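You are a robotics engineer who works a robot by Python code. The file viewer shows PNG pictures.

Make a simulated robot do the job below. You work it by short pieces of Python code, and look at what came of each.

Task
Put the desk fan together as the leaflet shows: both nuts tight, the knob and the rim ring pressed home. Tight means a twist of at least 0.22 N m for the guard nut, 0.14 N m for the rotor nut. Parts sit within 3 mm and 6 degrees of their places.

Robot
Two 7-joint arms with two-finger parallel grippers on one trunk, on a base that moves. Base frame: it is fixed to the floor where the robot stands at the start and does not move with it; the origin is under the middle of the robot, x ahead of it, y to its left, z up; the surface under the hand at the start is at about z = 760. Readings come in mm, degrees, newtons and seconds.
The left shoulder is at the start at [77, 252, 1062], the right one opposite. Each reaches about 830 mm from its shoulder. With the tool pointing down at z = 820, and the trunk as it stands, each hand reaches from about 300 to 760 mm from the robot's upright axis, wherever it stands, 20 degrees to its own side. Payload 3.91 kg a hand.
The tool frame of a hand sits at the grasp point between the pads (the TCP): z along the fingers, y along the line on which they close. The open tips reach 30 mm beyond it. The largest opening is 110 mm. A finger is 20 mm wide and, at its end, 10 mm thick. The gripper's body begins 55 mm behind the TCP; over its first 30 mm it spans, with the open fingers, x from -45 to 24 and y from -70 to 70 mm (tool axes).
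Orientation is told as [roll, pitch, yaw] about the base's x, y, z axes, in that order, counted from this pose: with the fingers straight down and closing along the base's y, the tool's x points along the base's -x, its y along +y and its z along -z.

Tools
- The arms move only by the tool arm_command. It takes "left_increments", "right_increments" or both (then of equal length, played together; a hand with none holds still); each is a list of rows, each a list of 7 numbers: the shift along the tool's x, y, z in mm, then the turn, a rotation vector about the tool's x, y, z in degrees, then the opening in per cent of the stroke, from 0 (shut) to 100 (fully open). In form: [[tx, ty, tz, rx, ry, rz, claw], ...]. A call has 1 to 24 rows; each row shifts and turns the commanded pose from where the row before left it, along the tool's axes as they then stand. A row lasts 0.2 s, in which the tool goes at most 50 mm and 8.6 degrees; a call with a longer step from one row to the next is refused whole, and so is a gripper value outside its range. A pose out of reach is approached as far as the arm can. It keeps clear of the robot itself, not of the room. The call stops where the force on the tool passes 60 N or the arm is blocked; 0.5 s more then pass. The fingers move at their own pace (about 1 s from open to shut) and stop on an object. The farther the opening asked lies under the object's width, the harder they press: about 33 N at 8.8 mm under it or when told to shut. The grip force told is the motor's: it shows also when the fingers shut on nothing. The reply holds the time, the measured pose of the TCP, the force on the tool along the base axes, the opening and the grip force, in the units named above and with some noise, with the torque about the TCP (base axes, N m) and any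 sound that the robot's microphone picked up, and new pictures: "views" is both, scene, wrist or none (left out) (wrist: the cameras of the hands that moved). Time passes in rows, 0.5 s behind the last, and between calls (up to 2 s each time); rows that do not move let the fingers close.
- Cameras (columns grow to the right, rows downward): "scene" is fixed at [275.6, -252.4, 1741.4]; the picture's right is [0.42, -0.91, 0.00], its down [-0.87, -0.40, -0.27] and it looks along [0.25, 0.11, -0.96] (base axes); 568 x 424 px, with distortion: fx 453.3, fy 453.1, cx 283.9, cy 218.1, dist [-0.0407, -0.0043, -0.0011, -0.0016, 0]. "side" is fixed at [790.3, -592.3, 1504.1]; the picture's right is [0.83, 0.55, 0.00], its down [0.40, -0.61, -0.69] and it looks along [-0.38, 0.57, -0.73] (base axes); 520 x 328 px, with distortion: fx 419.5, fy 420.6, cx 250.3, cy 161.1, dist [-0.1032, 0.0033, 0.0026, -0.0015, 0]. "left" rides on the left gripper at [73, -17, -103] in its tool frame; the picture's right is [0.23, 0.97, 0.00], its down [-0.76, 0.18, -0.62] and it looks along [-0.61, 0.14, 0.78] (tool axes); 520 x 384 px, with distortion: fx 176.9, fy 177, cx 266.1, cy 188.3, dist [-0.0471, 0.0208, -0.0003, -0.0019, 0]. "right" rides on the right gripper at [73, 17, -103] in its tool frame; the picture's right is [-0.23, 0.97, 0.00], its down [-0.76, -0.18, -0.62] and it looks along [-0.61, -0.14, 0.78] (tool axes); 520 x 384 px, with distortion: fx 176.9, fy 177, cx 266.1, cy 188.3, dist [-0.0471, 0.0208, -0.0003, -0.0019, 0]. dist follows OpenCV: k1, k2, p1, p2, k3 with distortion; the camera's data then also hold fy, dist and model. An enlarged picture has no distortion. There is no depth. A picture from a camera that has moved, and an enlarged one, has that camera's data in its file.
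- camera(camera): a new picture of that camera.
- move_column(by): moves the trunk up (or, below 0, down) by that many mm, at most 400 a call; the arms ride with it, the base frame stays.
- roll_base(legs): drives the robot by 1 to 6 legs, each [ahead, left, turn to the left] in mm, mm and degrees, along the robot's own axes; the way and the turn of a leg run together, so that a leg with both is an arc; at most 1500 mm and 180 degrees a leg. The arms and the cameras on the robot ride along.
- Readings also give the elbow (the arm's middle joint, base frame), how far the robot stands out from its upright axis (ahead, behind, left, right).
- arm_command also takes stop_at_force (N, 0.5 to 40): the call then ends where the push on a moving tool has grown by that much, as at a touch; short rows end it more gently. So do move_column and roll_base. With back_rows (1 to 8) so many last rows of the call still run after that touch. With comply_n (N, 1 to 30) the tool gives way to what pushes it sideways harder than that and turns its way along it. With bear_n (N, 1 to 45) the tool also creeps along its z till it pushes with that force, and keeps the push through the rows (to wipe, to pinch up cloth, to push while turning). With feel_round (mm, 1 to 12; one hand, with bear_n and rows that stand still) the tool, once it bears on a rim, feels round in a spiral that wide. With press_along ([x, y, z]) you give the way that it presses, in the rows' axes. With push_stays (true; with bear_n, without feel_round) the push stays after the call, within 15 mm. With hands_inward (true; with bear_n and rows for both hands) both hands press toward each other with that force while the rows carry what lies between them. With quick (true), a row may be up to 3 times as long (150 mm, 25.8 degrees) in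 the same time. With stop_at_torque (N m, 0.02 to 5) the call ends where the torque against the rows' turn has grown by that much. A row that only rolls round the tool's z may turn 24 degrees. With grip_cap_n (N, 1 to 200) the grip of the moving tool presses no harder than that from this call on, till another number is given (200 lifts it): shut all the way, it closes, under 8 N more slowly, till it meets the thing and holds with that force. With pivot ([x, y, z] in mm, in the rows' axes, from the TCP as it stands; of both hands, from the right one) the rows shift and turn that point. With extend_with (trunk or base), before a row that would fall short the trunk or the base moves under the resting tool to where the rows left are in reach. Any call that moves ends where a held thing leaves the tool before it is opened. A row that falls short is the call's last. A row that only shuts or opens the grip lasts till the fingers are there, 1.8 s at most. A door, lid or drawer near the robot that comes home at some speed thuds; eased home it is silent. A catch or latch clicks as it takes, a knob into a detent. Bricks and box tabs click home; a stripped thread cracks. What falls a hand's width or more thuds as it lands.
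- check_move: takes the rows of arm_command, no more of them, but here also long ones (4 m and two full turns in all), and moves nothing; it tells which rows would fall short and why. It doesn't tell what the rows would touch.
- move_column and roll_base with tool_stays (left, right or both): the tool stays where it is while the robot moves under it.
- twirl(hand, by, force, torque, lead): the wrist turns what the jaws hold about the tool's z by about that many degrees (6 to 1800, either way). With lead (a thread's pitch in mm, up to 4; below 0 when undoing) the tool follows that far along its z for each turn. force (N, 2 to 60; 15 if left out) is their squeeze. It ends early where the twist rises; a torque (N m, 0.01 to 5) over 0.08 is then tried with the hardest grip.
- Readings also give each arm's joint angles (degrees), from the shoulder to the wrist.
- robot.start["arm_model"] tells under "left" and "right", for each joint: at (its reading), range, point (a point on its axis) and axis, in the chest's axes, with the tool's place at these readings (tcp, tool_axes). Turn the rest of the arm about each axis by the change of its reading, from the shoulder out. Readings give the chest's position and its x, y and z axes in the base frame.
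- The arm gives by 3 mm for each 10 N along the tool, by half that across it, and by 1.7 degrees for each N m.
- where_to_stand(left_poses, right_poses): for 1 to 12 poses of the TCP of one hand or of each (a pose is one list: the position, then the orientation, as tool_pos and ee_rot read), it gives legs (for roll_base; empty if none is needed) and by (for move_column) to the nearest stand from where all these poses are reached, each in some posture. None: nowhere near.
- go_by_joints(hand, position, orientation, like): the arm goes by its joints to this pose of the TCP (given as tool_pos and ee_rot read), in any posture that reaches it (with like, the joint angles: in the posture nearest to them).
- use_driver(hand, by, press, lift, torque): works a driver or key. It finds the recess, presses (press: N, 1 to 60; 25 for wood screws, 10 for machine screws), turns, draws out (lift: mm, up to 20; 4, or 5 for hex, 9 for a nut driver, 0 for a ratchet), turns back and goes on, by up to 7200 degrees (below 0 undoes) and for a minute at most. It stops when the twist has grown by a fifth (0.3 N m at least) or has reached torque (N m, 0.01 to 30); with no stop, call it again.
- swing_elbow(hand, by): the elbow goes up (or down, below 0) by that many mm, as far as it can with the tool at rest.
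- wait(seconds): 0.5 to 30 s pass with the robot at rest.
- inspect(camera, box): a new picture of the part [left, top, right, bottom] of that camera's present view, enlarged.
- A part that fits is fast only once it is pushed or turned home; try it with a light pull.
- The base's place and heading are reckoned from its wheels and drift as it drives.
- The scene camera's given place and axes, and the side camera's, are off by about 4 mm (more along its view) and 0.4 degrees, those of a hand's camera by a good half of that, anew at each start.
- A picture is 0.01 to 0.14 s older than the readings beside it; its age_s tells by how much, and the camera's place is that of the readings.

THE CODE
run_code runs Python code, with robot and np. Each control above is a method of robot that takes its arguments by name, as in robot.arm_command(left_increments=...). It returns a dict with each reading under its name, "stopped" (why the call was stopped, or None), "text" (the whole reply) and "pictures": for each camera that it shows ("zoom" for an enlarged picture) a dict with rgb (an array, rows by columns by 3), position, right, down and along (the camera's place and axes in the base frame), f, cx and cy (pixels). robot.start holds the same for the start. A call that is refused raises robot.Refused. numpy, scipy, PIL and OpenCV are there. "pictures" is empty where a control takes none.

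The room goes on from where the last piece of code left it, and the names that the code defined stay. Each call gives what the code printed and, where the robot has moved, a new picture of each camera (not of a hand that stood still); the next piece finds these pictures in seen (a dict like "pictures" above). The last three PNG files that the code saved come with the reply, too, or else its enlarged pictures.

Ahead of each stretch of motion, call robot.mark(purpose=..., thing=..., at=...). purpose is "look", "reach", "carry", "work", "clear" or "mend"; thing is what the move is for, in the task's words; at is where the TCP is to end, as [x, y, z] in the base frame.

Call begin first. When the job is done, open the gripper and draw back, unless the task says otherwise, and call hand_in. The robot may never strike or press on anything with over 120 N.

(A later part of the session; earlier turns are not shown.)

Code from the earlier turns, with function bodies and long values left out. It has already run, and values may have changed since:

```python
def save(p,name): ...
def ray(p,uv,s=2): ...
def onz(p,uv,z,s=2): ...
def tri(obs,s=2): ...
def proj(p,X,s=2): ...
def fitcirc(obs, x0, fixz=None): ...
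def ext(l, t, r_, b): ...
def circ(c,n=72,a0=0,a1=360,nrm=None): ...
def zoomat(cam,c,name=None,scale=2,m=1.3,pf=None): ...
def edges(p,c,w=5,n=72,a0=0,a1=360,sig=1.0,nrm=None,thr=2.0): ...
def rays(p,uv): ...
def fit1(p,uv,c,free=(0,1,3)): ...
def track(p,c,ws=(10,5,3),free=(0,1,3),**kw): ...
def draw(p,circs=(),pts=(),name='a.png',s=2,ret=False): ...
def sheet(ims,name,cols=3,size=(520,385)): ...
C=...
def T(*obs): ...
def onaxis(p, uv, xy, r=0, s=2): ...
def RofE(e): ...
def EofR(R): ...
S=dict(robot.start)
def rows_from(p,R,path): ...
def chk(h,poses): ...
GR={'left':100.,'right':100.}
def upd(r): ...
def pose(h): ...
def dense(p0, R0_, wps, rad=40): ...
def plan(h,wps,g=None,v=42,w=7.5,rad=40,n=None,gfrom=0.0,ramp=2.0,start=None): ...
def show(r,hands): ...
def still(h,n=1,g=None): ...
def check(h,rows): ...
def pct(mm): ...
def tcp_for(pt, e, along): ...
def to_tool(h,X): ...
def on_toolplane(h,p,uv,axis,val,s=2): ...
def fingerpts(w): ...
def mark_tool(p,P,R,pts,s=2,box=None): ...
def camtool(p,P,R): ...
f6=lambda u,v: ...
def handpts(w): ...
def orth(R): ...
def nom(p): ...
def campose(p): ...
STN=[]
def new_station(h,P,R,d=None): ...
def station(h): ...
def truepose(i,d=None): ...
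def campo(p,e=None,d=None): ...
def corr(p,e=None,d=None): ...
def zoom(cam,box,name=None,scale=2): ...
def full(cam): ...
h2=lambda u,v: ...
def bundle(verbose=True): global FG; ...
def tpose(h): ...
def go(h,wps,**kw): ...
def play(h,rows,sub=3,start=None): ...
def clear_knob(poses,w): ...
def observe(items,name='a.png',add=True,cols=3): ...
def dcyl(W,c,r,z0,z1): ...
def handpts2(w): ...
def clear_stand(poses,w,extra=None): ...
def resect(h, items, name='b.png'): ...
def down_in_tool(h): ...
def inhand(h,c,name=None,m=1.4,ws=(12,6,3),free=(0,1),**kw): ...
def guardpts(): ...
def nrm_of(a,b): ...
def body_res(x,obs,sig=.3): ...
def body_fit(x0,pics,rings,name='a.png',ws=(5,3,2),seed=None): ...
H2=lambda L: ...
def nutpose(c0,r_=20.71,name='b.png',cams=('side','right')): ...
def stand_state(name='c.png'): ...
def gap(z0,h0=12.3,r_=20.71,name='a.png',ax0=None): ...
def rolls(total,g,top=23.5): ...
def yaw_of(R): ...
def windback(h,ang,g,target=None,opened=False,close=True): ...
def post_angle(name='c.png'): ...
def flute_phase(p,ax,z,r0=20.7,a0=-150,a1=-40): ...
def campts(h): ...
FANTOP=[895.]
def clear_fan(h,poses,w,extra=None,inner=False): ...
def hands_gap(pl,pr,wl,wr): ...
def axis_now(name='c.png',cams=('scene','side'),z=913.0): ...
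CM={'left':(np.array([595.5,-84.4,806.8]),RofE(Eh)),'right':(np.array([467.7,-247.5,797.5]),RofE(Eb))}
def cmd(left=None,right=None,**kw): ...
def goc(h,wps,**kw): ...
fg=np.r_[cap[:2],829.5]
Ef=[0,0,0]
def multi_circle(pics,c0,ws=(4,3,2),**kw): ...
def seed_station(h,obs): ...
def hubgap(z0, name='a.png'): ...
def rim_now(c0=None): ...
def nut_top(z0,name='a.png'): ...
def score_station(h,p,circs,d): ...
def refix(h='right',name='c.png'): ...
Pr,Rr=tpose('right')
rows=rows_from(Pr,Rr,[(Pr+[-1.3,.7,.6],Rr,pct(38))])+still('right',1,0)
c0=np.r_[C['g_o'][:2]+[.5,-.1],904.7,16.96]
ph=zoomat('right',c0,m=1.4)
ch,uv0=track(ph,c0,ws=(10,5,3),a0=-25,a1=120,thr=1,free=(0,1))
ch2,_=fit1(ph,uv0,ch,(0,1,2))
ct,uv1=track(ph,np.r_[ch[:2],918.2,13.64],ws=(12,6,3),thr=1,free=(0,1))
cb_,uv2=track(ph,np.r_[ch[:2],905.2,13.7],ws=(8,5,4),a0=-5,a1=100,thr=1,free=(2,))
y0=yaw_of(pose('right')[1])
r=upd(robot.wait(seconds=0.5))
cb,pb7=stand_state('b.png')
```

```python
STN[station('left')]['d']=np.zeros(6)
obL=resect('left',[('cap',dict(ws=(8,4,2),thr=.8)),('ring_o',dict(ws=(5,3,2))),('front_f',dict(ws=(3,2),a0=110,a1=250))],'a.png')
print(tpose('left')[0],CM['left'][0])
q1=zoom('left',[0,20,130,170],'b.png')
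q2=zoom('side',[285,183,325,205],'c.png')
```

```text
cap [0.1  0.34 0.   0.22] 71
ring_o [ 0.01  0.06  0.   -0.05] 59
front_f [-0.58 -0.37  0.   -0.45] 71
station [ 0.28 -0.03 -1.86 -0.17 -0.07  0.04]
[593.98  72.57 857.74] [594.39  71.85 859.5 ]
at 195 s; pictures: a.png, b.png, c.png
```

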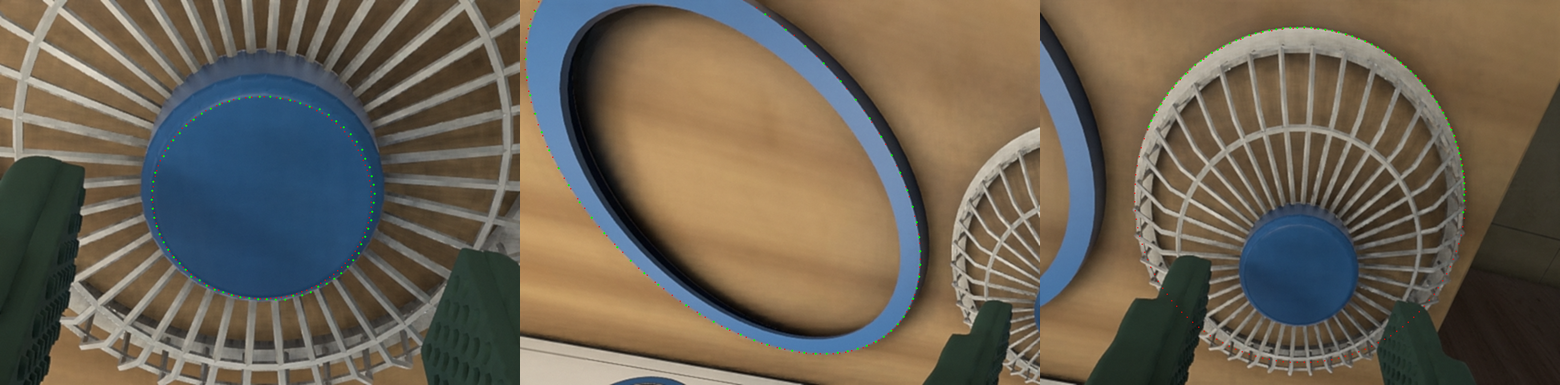

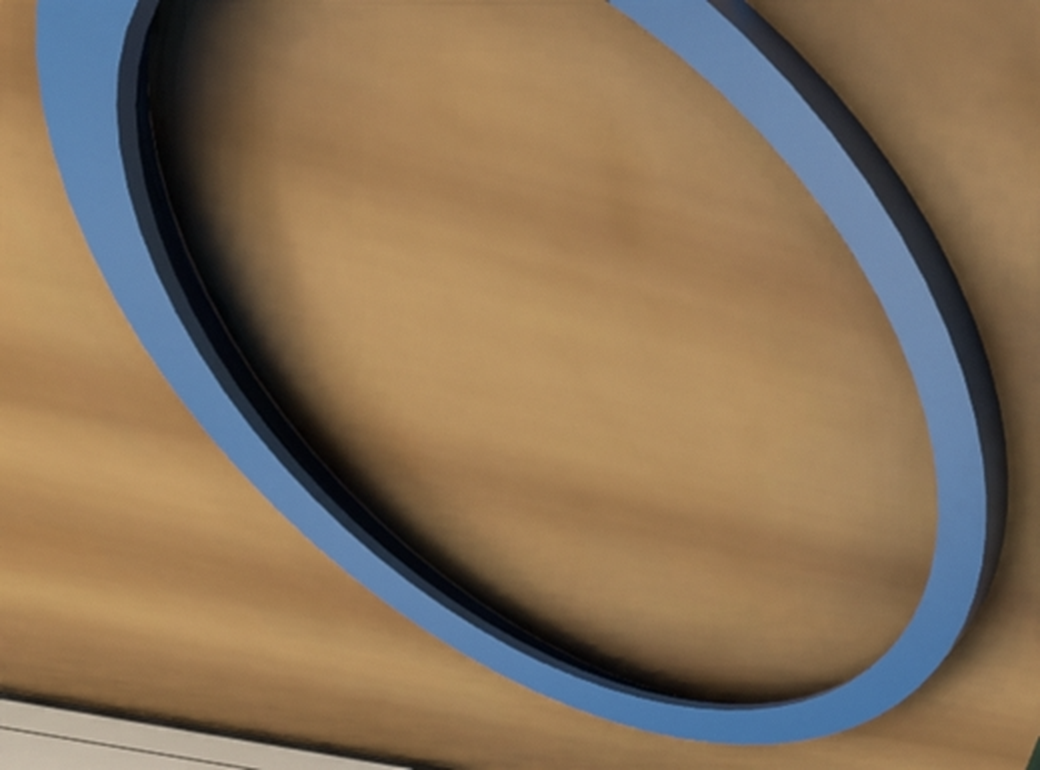

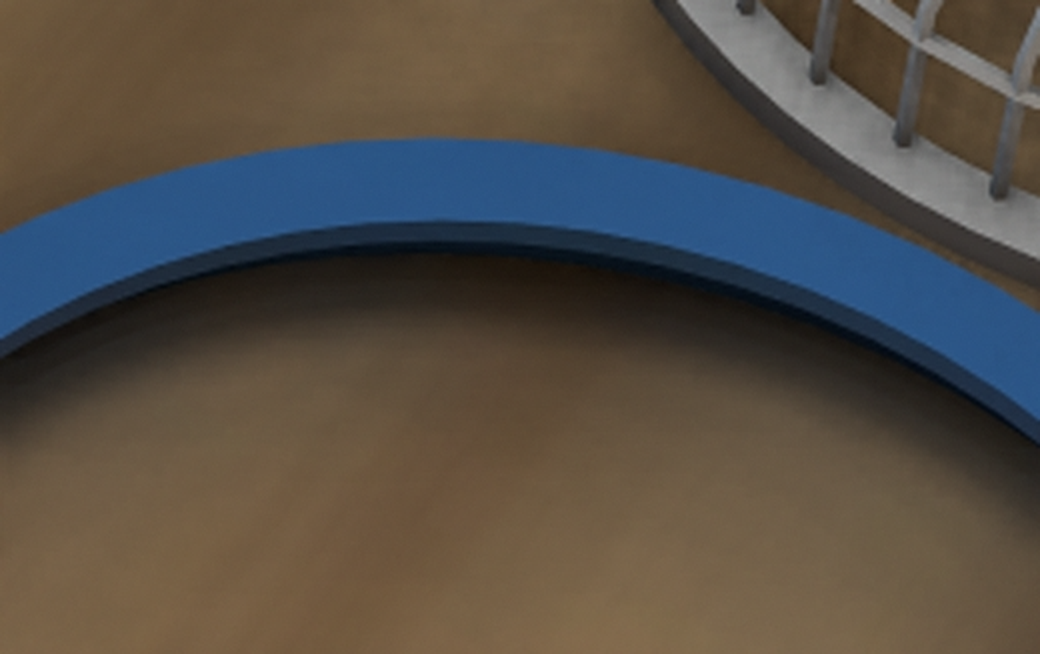

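```python
def radius_at(p,uv,z,c): X=onz(corr(p),uv,z);return np.hypot(*(X[:2]-c[:2]))
def far_z(p,uv,c,r_):
    o,d=ray(corr(p),uv);a=d[:2]@d[:2];b=2*d[:2]@(o[:2]-c[:2]);cc=(o[:2]-c[:2])@(o[:2]-c[:2])-r_*r_
    return (o+d*(-b+np.sqrt(b*b-4*a*cc))/(2*a))[2]
ri=radius_at(q2,(440,221),773.63,C['ring_o']);print('inner',ri,'flange bottom z',far_z(q2,(440,241),C['ring_o'],ri),'skirt inner r',radius_at(q2,(440,254),760.2,C['ring_o']),radius_at(q1,(228,340),760.2,C['ring_o']))
Pr,Rr=pose('right');g=pct(42)
rows=rows_from(Pr,Rr,[(Pr+[0,0,4.5],Rr,g),(Pr+[0,0,6],Rr,g),(Pr+[0,0,20],Rr,g),(Pr+[0,0,36],Rr,g),(Pr+[0,0,42],Rr,g)])
robot.mark(purpose='clear',thing='rotor nut',at=[float(x) for x in Pr+[0,0,36]])
r=cmd(right=rows)
CM['right']=pose('right')
wr=np.array([585,-215,935.]);Ew=[0,0,115]
rowsR=goc('right',[([490,-200,975],[0,0,165]),(wr,Ew)],rad=40,v=30,w=8.3)
dl=goc('left',[(fg+[0,0,1.0],Ef)],n=5)+still('left',1)
rowsL=dl+still('left',len(rowsR)-len(dl),0)
t=robot.check_move(left_increments=rowsL,right_increments=rowsR)['text'];print(len(rowsR),t)
if r['stopped'] is None and r['right_tool_pos'][2]>962 and t.startswith('every'):
    robot.mark(purpose='reach',thing='front guard',at=[float(x) for x in fg])
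    r=cmd(left=rowsL,right=rowsR)
```

```text
inner 65.21804713228899 flange bottom z 770.8881976522176 skirt inner r 72.49026546763146 73.6202467279376
t 196.1 stopped: None
right pos [419.3, -120.4, 975.2] rot [0.5, 0.2, -142.2] F [0.7, 0.3, 0.2] T [-0.02, -0.01, -0.01] w 41.5 gf 0.0 q [-36.9, 144.8, 85.8, 118.3, 108.1, -89.2, -135.6]
  > right joints allow a turn about the tool's z of: [310.0, -40.0]
   cmd right [ 418.47 -119.74  980.9 ] resid [ 0.83 -0.66 -5.7 ]
15 every row is in reach
t 199.5 stopped: None
left pos [595.9, 73.5, 829.4] rot [-0.2, -0.4, -0.1] F [-0.3, 0.2, 0.9] T [0.02, 0.02, 0.02] w 40.9 gf 32.6 q [118.5, 16.3, -90.3, 73.8, -93.5, 87.1, -122.5]
right pos [586.0, -214.5, 933.5] rot [0.2, 0.0, 115.0] F [0.9, -0.9, 0.9] T [0.02, -0.04, -0.01] w 41.5 gf 0.1 q [-39.0, 145.3, 72.6, 84.4, 105.8, -85.3, -68.3]
  > left joints allow a turn about the tool's z of: [50.0, -290.0]
  > right joints allow a turn about the tool's z of: [240.0, -100.0]
   cmd left [594.39  71.85 830.5 ] resid [ 1.51  1.65 -1.1 ]
   cmd right [ 585. -215.  935.] resid [ 1.   0.5 -1.5]
at 200 s; pictures: scene, right, left, side
```

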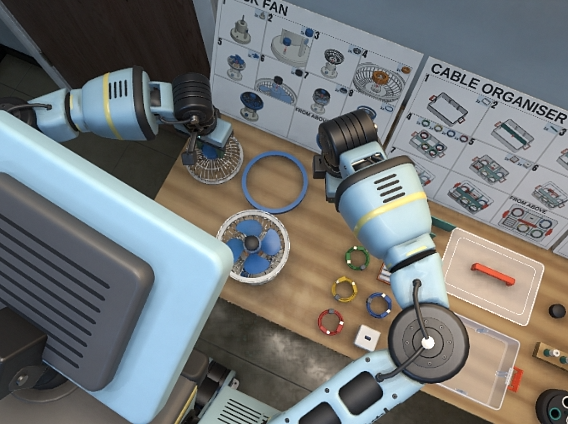

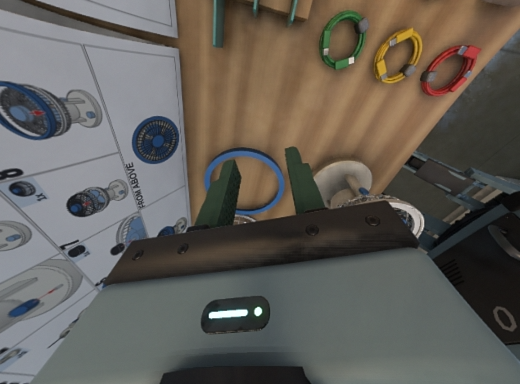

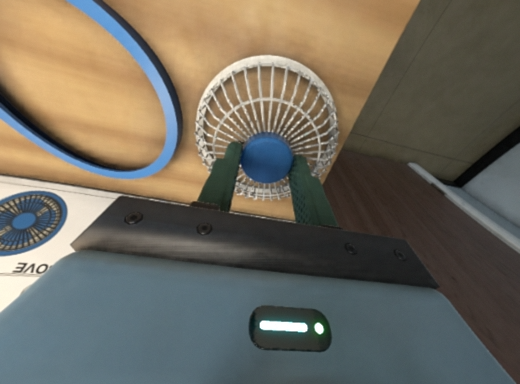

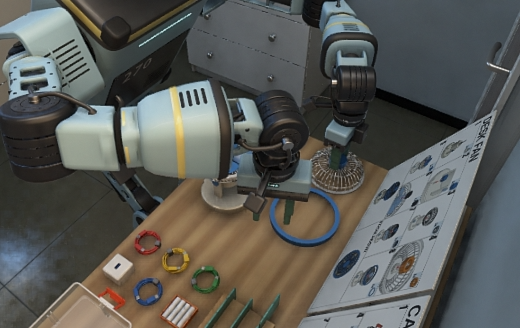

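```python
def rim_scene(name='c.png'):
    p=zoomat('scene',C['g_o'],m=1.12)
    ci,u1=track(p,C['g_i'],ws=(6,3,2),free=(0,1));co,uv=track(p,np.r_[ci[:2],894.8,71.28],ws=(2.5,2),free=(0,1))
    print('rim scene',ci,co);C['g_o'][:2]=co[:2];C['g_i'][:2]=co[:2]
    if name: draw(p,[C['g_o'],C['g_i']],[u1,uv],name)
rim_scene()
obL=resect('left',[('ring_o',dict(ws=(6,3,2)))],'b.png')
Pl,Rl=tpose('left')
pf=zoomat('left',C['front_f'],m=1.2)
xf=body_fit(np.r_[C['front_f'][:2]+[0,1.2],763.7,0,0],[pf],[(0,67.9),(31.6,43.8+.9)],name=None,ws=(3,)) if 0 else None
cf,uv=track(pf,np.r_[C['front_f'][:2]+[0,1.2],763.7,67.9],ws=(5,3,2),a0=110,a1=250,free=(0,1));print(cf)
pc=zoomat('left',C['cap'],m=1.5);cc,uv2=track(pc,np.r_[cf[:2],808.2,18.7],ws=(10,5,3),thr=.8,free=(0,1,3));print(cc)
sheet([draw(pf,[cf],[uv],ret=True),draw(pc,[cc],[uv2],ret=True)],'a.png',2,(780,578))
FT=(np.r_[cf[:2],760.0]-Pl)@Rl;print(FT,(cc[:3]-Pl)@Rl)
```

```text
rim scene [ 418.5  -120.04  891.75   61.75] [ 418.48 -119.99  894.8    71.28]
ring_o [ 0.    0.01  0.   -0.01] 46
station [-0.74 -0.32 -0.26  0.12  0.03 -0.02]
[594.11  73.14 763.7   67.9 ]
[595.08  73.47 808.2   18.84]
[ 1.49  0.05 69.13] [ 0.22  0.32 20.94]
at 200 s; pictures: c.png, b.png, a.png
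```

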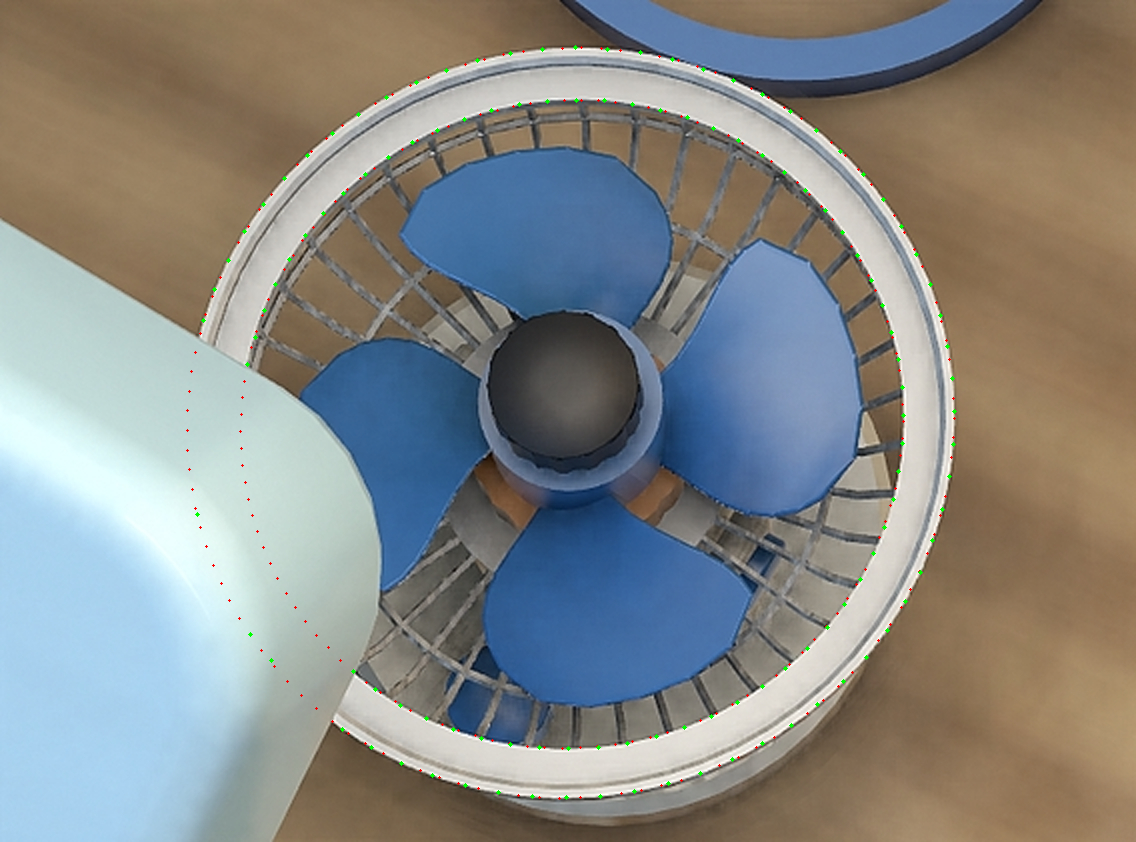

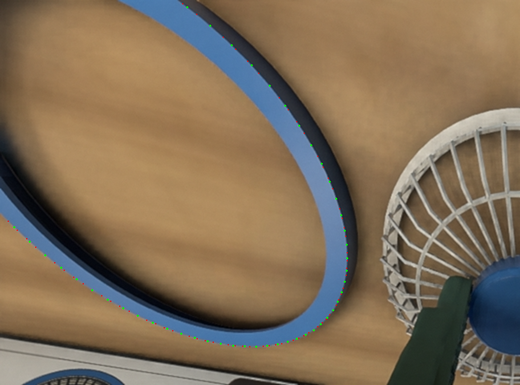

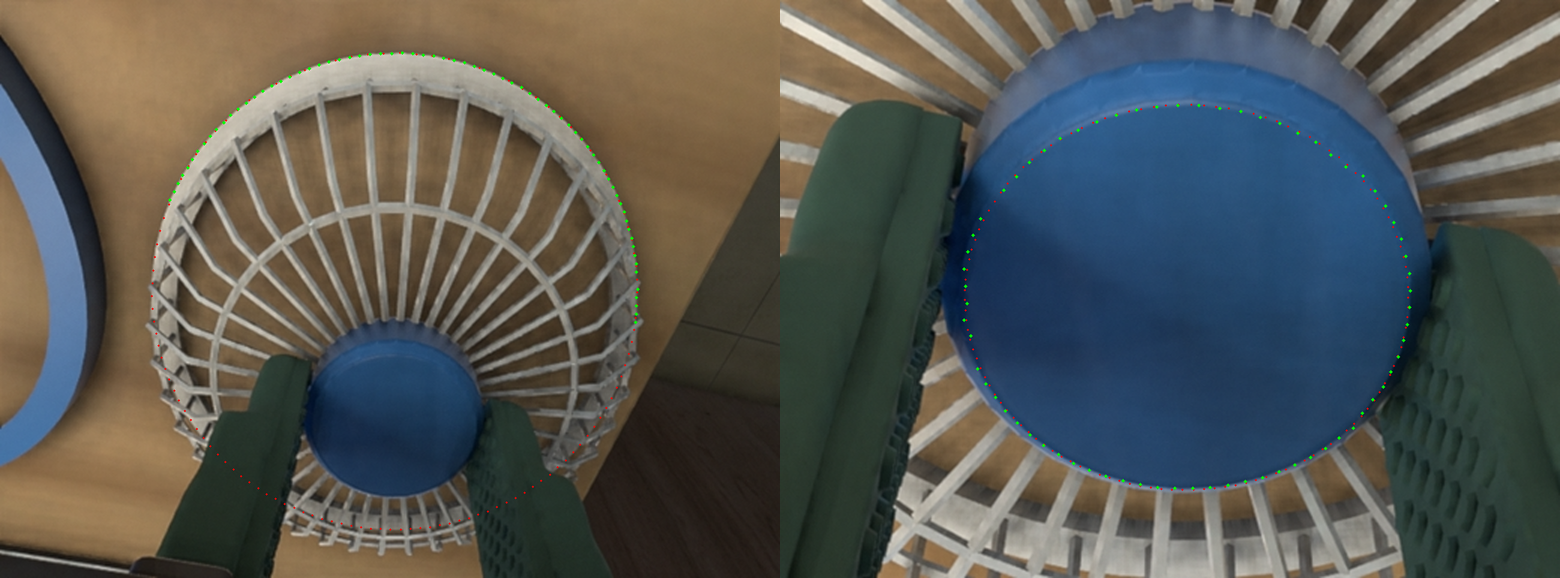

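```python
FT=np.array([1.3,0.05,69.1])
ft=np.r_[C['g_o'][:2],894.8+6]-RofE(Ef)@FT+[.8,-.3,.3];print(ft)
P=CM['left'][0]
rowsL=goc('left',[(P+[-4,-4,90],Ef),([500,-30,1006],Ef),(np.r_[ft[:2],1004],Ef),(ft,Ef)],rad=35,v=32,ramp=2.5)
gp=np.r_[circ([FT[0],0,FT[2],68],72),circ([FT[0],0,FT[2],62],72)]
pl=play('left',rowsL,start=CM['left']);AX=C['g_o'][:2]+[.4,-.1]
dd=[min(dcyl(gp@R.T+P_,AX,72,860,895),dcyl(gp@R.T+P_,AX,15,860,919)) for P_,R in pl];print(np.round(dd))
c_=hands_gap(pl,[pose('right')]*len(pl),42,42);print(c_.min())
t=robot.check_move(left_increments=rowsL)['text'];print(len(rowsL),t)
if min(dd)>5 and c_.min()>25 and t.startswith('every'):
    robot.mark(purpose='carry',thing='front guard',at=[float(x) for x in ft-[0,0,9]])
    r=cmd(left=rowsL)
```

```text
[ 420.58 -120.34  970.2 ]
[153. 152. 151. 147. 143. 139. 133. 128. 124. 118. 113. 109. 101.  94.  87.  79.  70.  62.  53.  45.  36.  30.  26.  25.  27.  32.  36.  33.  25.  20.  17.
  17.  17.  17.  17.  23.  28.  33.  30.  24.  18.  12.  10.   8.   6.]
40.842104666021214
15 every row is in reach
t 202.8 stopped: None
left pos [419.5, -120.4, 967.7] rot [-0.2, -0.4, 0.0] F [-1.1, -0.7, -0.2] T [0.03, 0.04, -0.02] w 40.9 gf 33.0 q [132.8, -6.3, -83.3, 84.6, -80.7, 96.2, -88.0]
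  > left joints allow a turn about the tool's z of: [80.0, -270.0]
   cmd left [ 420.58 -120.34  970.2 ] resid [-1.08 -0.06 -2.5 ]
at 203 s; pictures: scene, left, side
```

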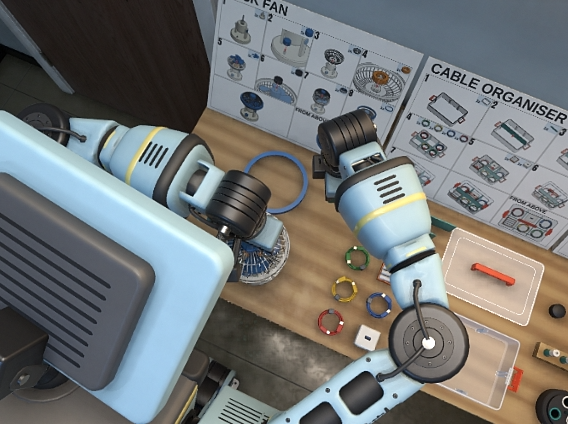

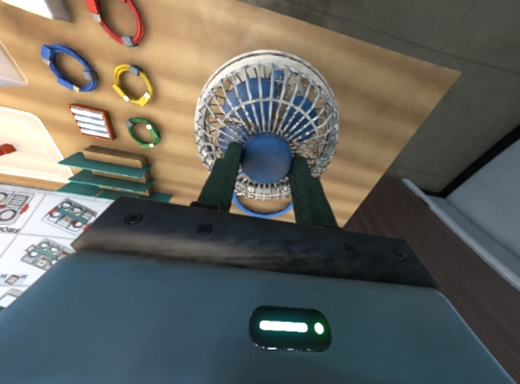

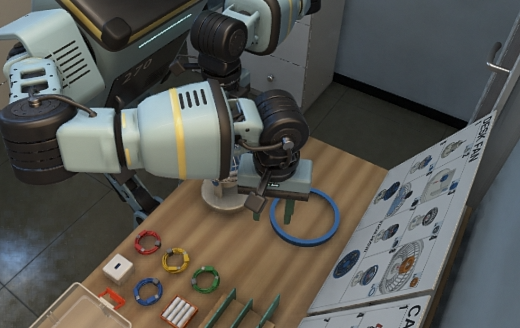

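```python
STN[station('left')]['d']=np.zeros(6)
Pl,Rl=tpose('left');fc=Pl+Rl@FT;print(fc)
pl_=zoom('left',[185,40,350,162]);ps2=zoom('scene',[228,222,300,290])
draw(pl_,[C['g_o'],np.r_[fc+[0,0,3.7],67.9]],[],'a.png',3);draw(ps2,[C['g_o'],np.r_[fc+[0,0,3.7],67.9]],[],'b.png',3)
pq=zoom('right',[345,185,435,250],'c.png')
```

```text
[ 418.68 -120.59  898.59]
at 203 s; pictures: a.png, b.png, c.png
```

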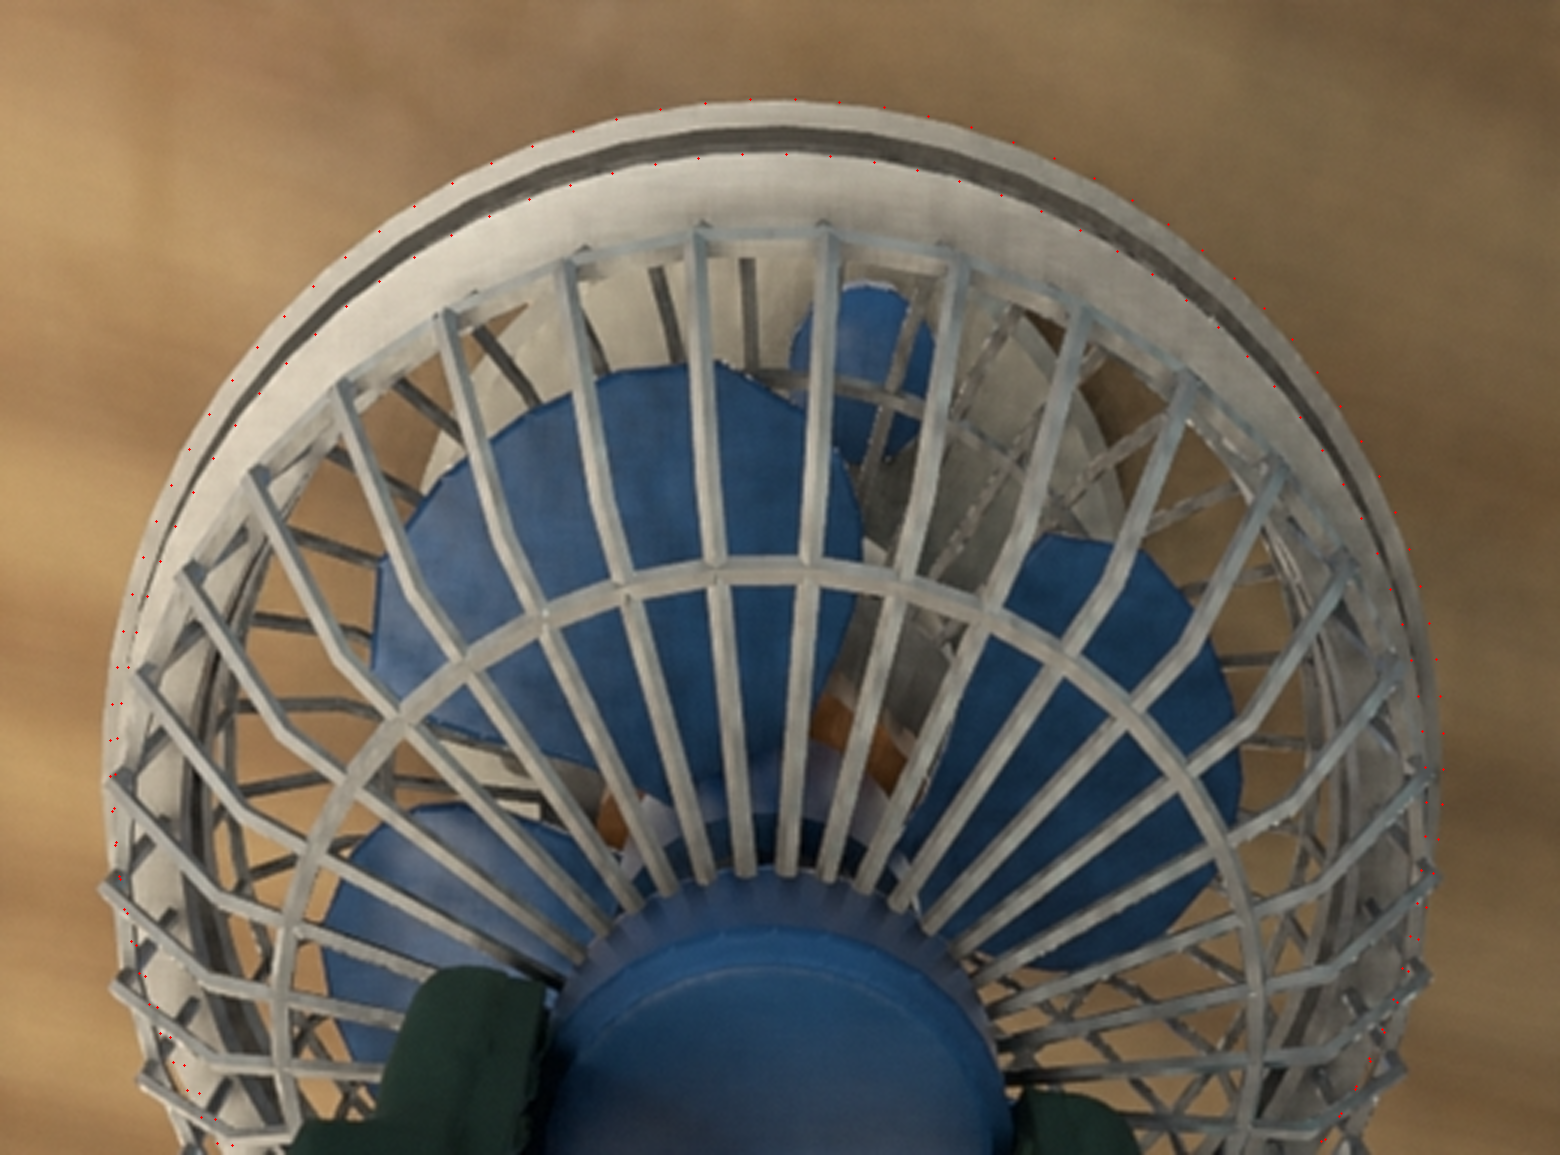

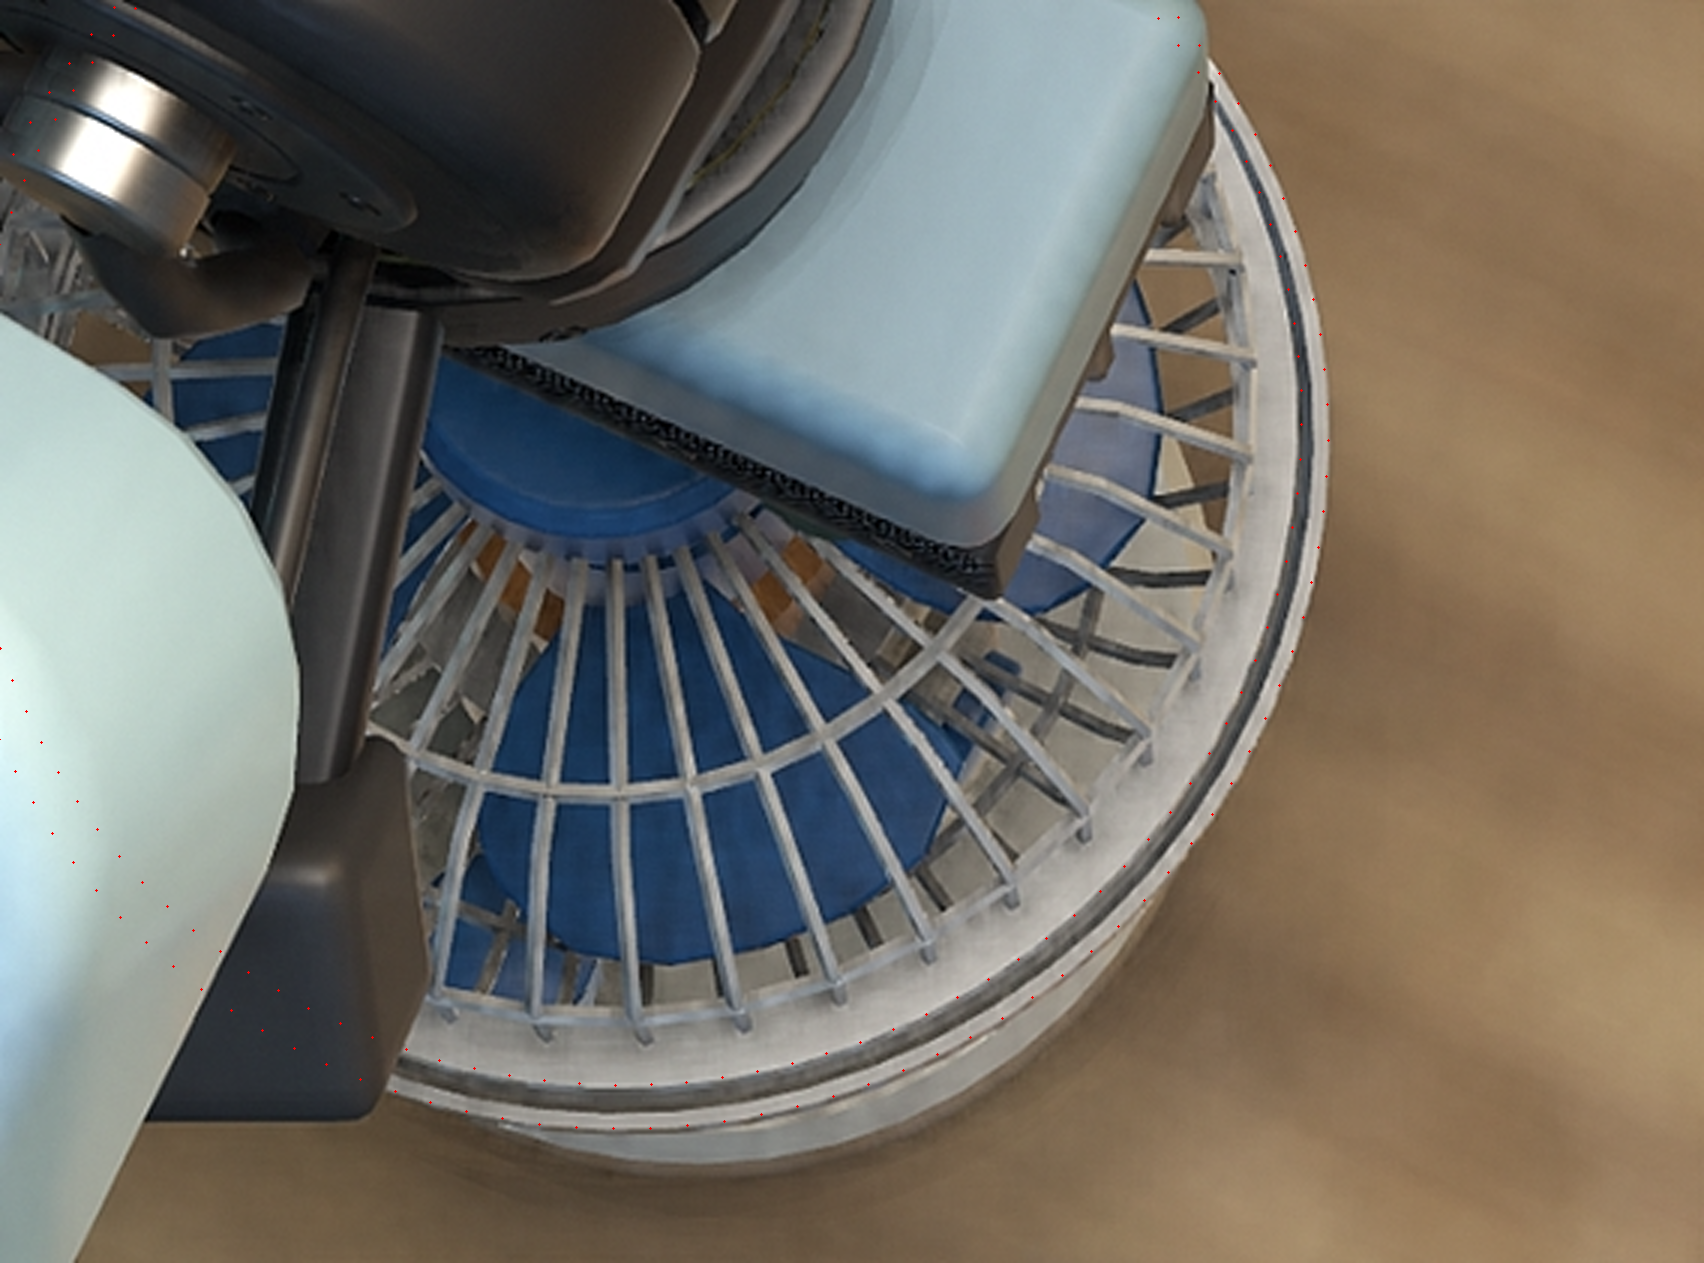

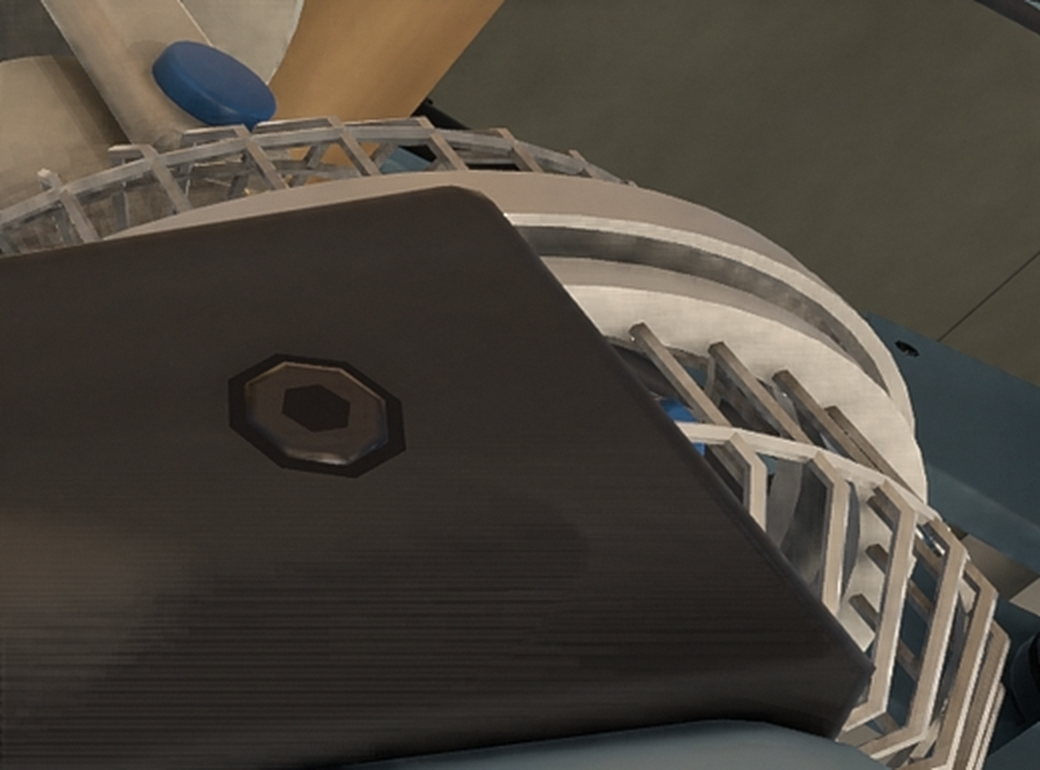

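```python
Pl,Rl=tpose('left');d=np.array([-.1,.3,0])
path=[(Pl+d+[0,0,-z],Rl,0) for z in(2,4,6,8,10,12)]
robot.mark(purpose='carry',thing='front guard',at=[float(x) for x in Pl+d-[0,0,6.9]])
r=cmd(left=rows_from(Pl,Rl,path),stop_at_force=4)
Pl,Rl=tpose('left');fc=Pl+Rl@FT;print(fc)
pl_=zoom('left',[185,40,350,162]);ps2=zoom('scene',[228,222,300,290])
draw(pl_,[C['g_o'],np.r_[fc+[0,0,3.7],67.9]],[],'a.png',2);draw(ps2,[C['g_o'],np.r_[fc+[0,0,3.7],67.9]],[],'b.png',2)
pq=zoom('right',[345,185,435,250],'c.png')
```

```text
t 204.5 stopped: stopped in row 6 (left hand): the force on the tool changed by as much as was asked; the commanded pose now lies on the row's line, as far along as the tool got
left pos [419.5, -119.3, 960.9] rot [-0.3, -0.2, -0.1] F [-2.0, -0.5, 0.7] T [-0.04, 0.04, 0.03] w 40.9 gf 33.2 q [132.3, -6.0, -83.7, 85.0, -81.2, 95.8, -88.1]
  > left joints allow a turn about the tool's z of: [80.0, -270.0]
  > stopped in row 6 (left hand): the force on the tool changed by as much as was asked; the commanded pose now lies on the row's line, as far along as the tool got
   cmd left [ 419.5 -119.3  960.9] resid [0. 0. 0.]
[ 418.44 -119.61  891.8 ]
at 204 s; pictures: scene, left, side, a.png, b.png, c.png
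```

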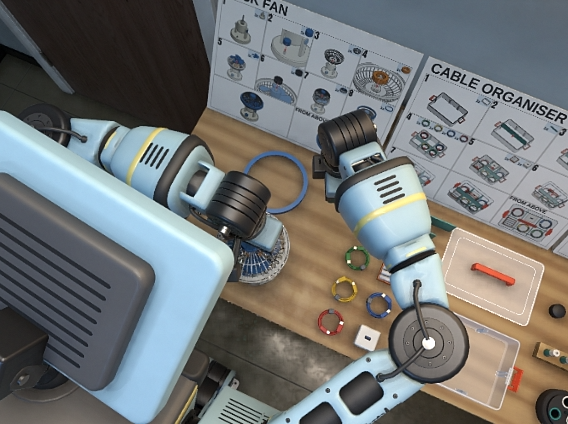

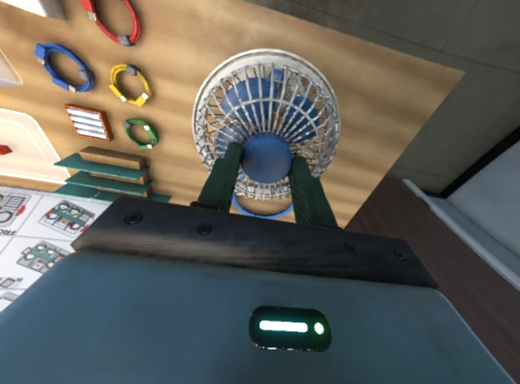

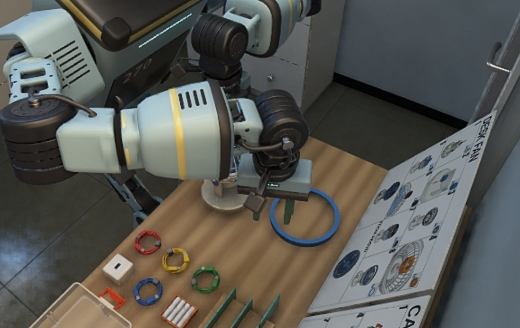

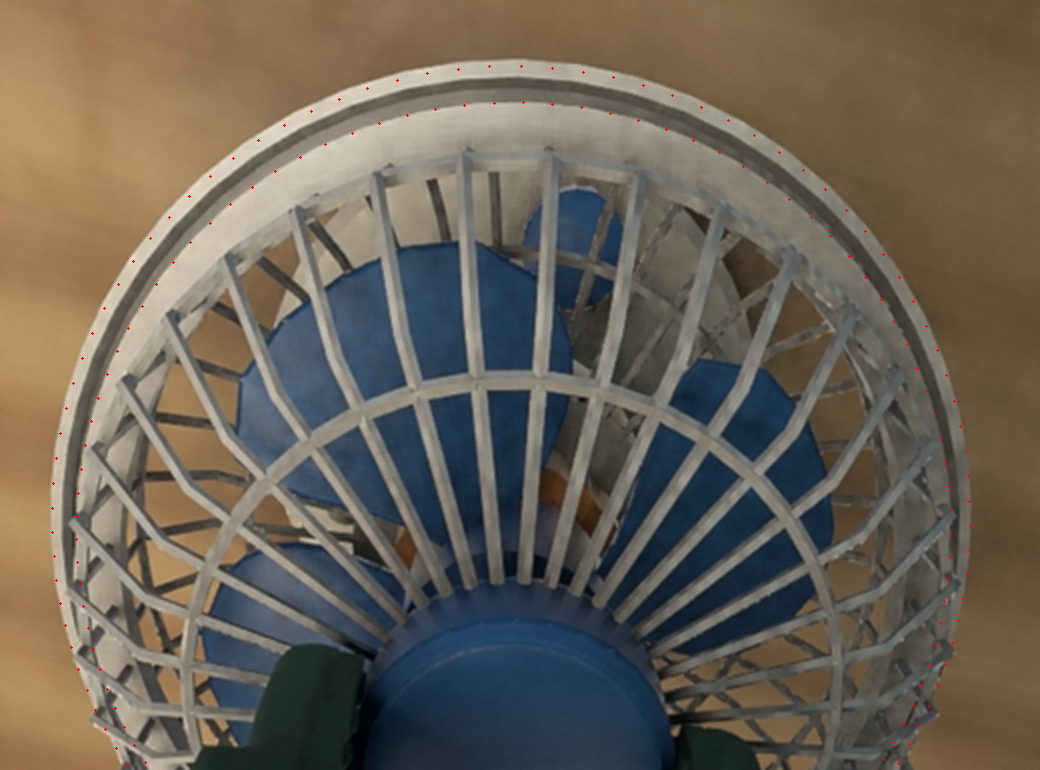

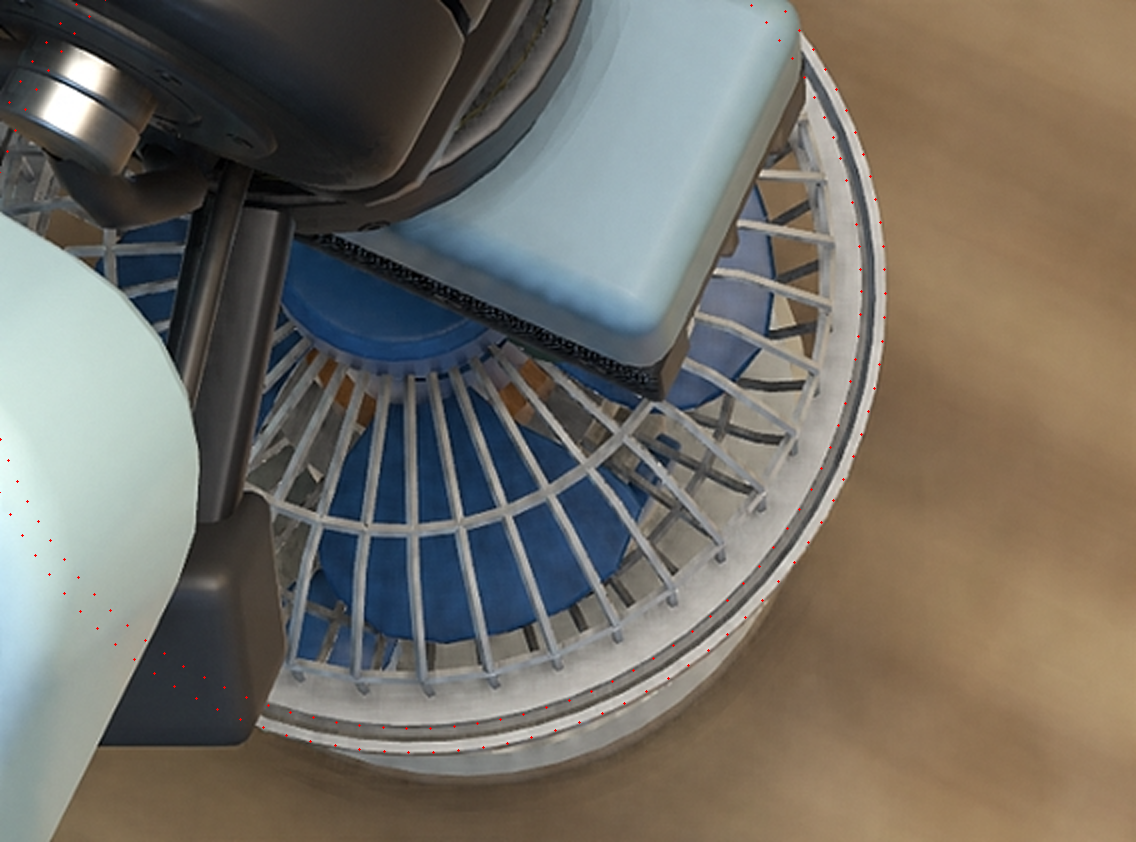

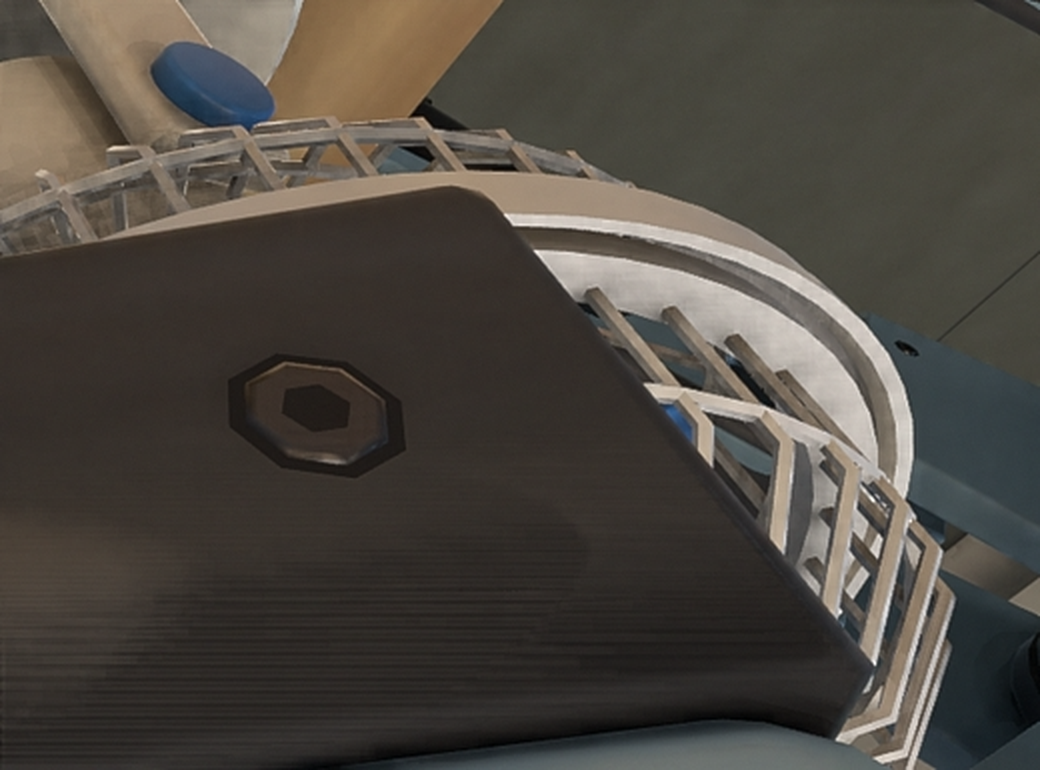

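```python
import inspect as _i
print(CM, GR)
print({k:np.round(v,1).tolist() for k,v in C.items()})
print(AX, FANTOP)
print(S.keys())
p=robot.camera(camera='scene'); q=robot.camera(camera='side')
from PIL import Image
Image.fromarray(p['pictures']['scene']['rgb']).resize((1136,848)).save('a.png')
Image.fromarray(q['pictures']['side']['rgb']).resize((1040,656)).save('b.png')
```

```text
{'left': (array([ 419.5, -119.3,  960.9]), array([[-1.  ,  0.  ,  0.  ],
       [ 0.  ,  1.  , -0.01],
       [-0.  , -0.01, -1.  ]])), 'right': (array([ 585., -215.,  935.]), array([[ 0.42, -0.91, -0.  ],
       [-0.91, -0.42, -0.  ],
       [-0.  ,  0.  , -1.  ]]))} {'left': 0.0, 'right': 38.18181818181819}
{'ring_o': [594.4, -83.1, 773.6, 74.8], 'hub': [594.5, -83.2, 785.9, 17.0], 'orange_o': [365.5, -236.9, 772.8, 20.7], 'motor': [414.8, -118.0, 859.7, 27.0], 'rear_o': [422.2, 64.5, 794.8, 71.3], 'rear_p': [422.2, 64.5, 762.7, 28.9], 'knob': [571.3, -251.3, 773.1, 10.7], 'black': [469.6, -249.8, 773.2, 13.6], 'cap': [594.4, 71.9, 808.2, 18.6], 'knob2': [665.6, -267.2, 773.0, 10.7], 'base_t': [418.3, -120.2, 782.1, 56.9], 'g_o': [418.5, -120.0, 894.8, 71.3], 'g_p': [414.8, -117.2, 862.8, 28.9], 'collar': [418.8, -119.4, 878.9, 6.0], 'tip': [418.8, -119.4, 913.0, 2.0], 'orange_f': [418.8, -119.4, 875.7, 20.7], 'hub_f': [418.8, -119.8, 904.5, 17.0], 'front_f': [594.4, 71.8, 763.7, 67.9], 'g_i': [418.5, -120.0, 891.8, 61.8]}
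[ 418.88 -120.09] [895.0]
dict_keys(['stopped', 'text', 'clock', 'left_tool_pos', 'left_ee_rot', 'left_force', 'left_ft_torque', 'left_gripper_width', 'left_grip_force', 'left_joint angles', 'left_elbow', 'right_tool_pos', 'right_ee_rot', 'right_force', 'right_ft_torque', 'right_gripper_width', 'right_grip_force', 'right_joint angles', 'right_elbow', 'trunk travel left (down, up)', 'robot x, y, heading', 'stands out', 'chest position', 'chest axes', 'pictures', 'arm_model', "right joints allow a turn about the tool's z of", 'left_mean force', 'right_mean force', 'stopped in row 4 (right hand)', 'the right tool went since the first touch', 'heard', 'stopped in row 5 (right hand)', "left joints allow a turn about the tool's z of", 'stopped in row 8 (left hand)', 'stopped in row 6 (right hand)', 'fingers rolled', 'strokes', 'stopped in row 10 (right hand)', 'stopped in row 9 (right hand)', 'right_still pressing with', 'stopped in row 13 (left hand)', 'stopped in row 8 (right hand)', 'stopped in row 12 (right hand)', 'stopped in row 6 (left hand)'])
at 204 s; pictures: a.png, b.png
```

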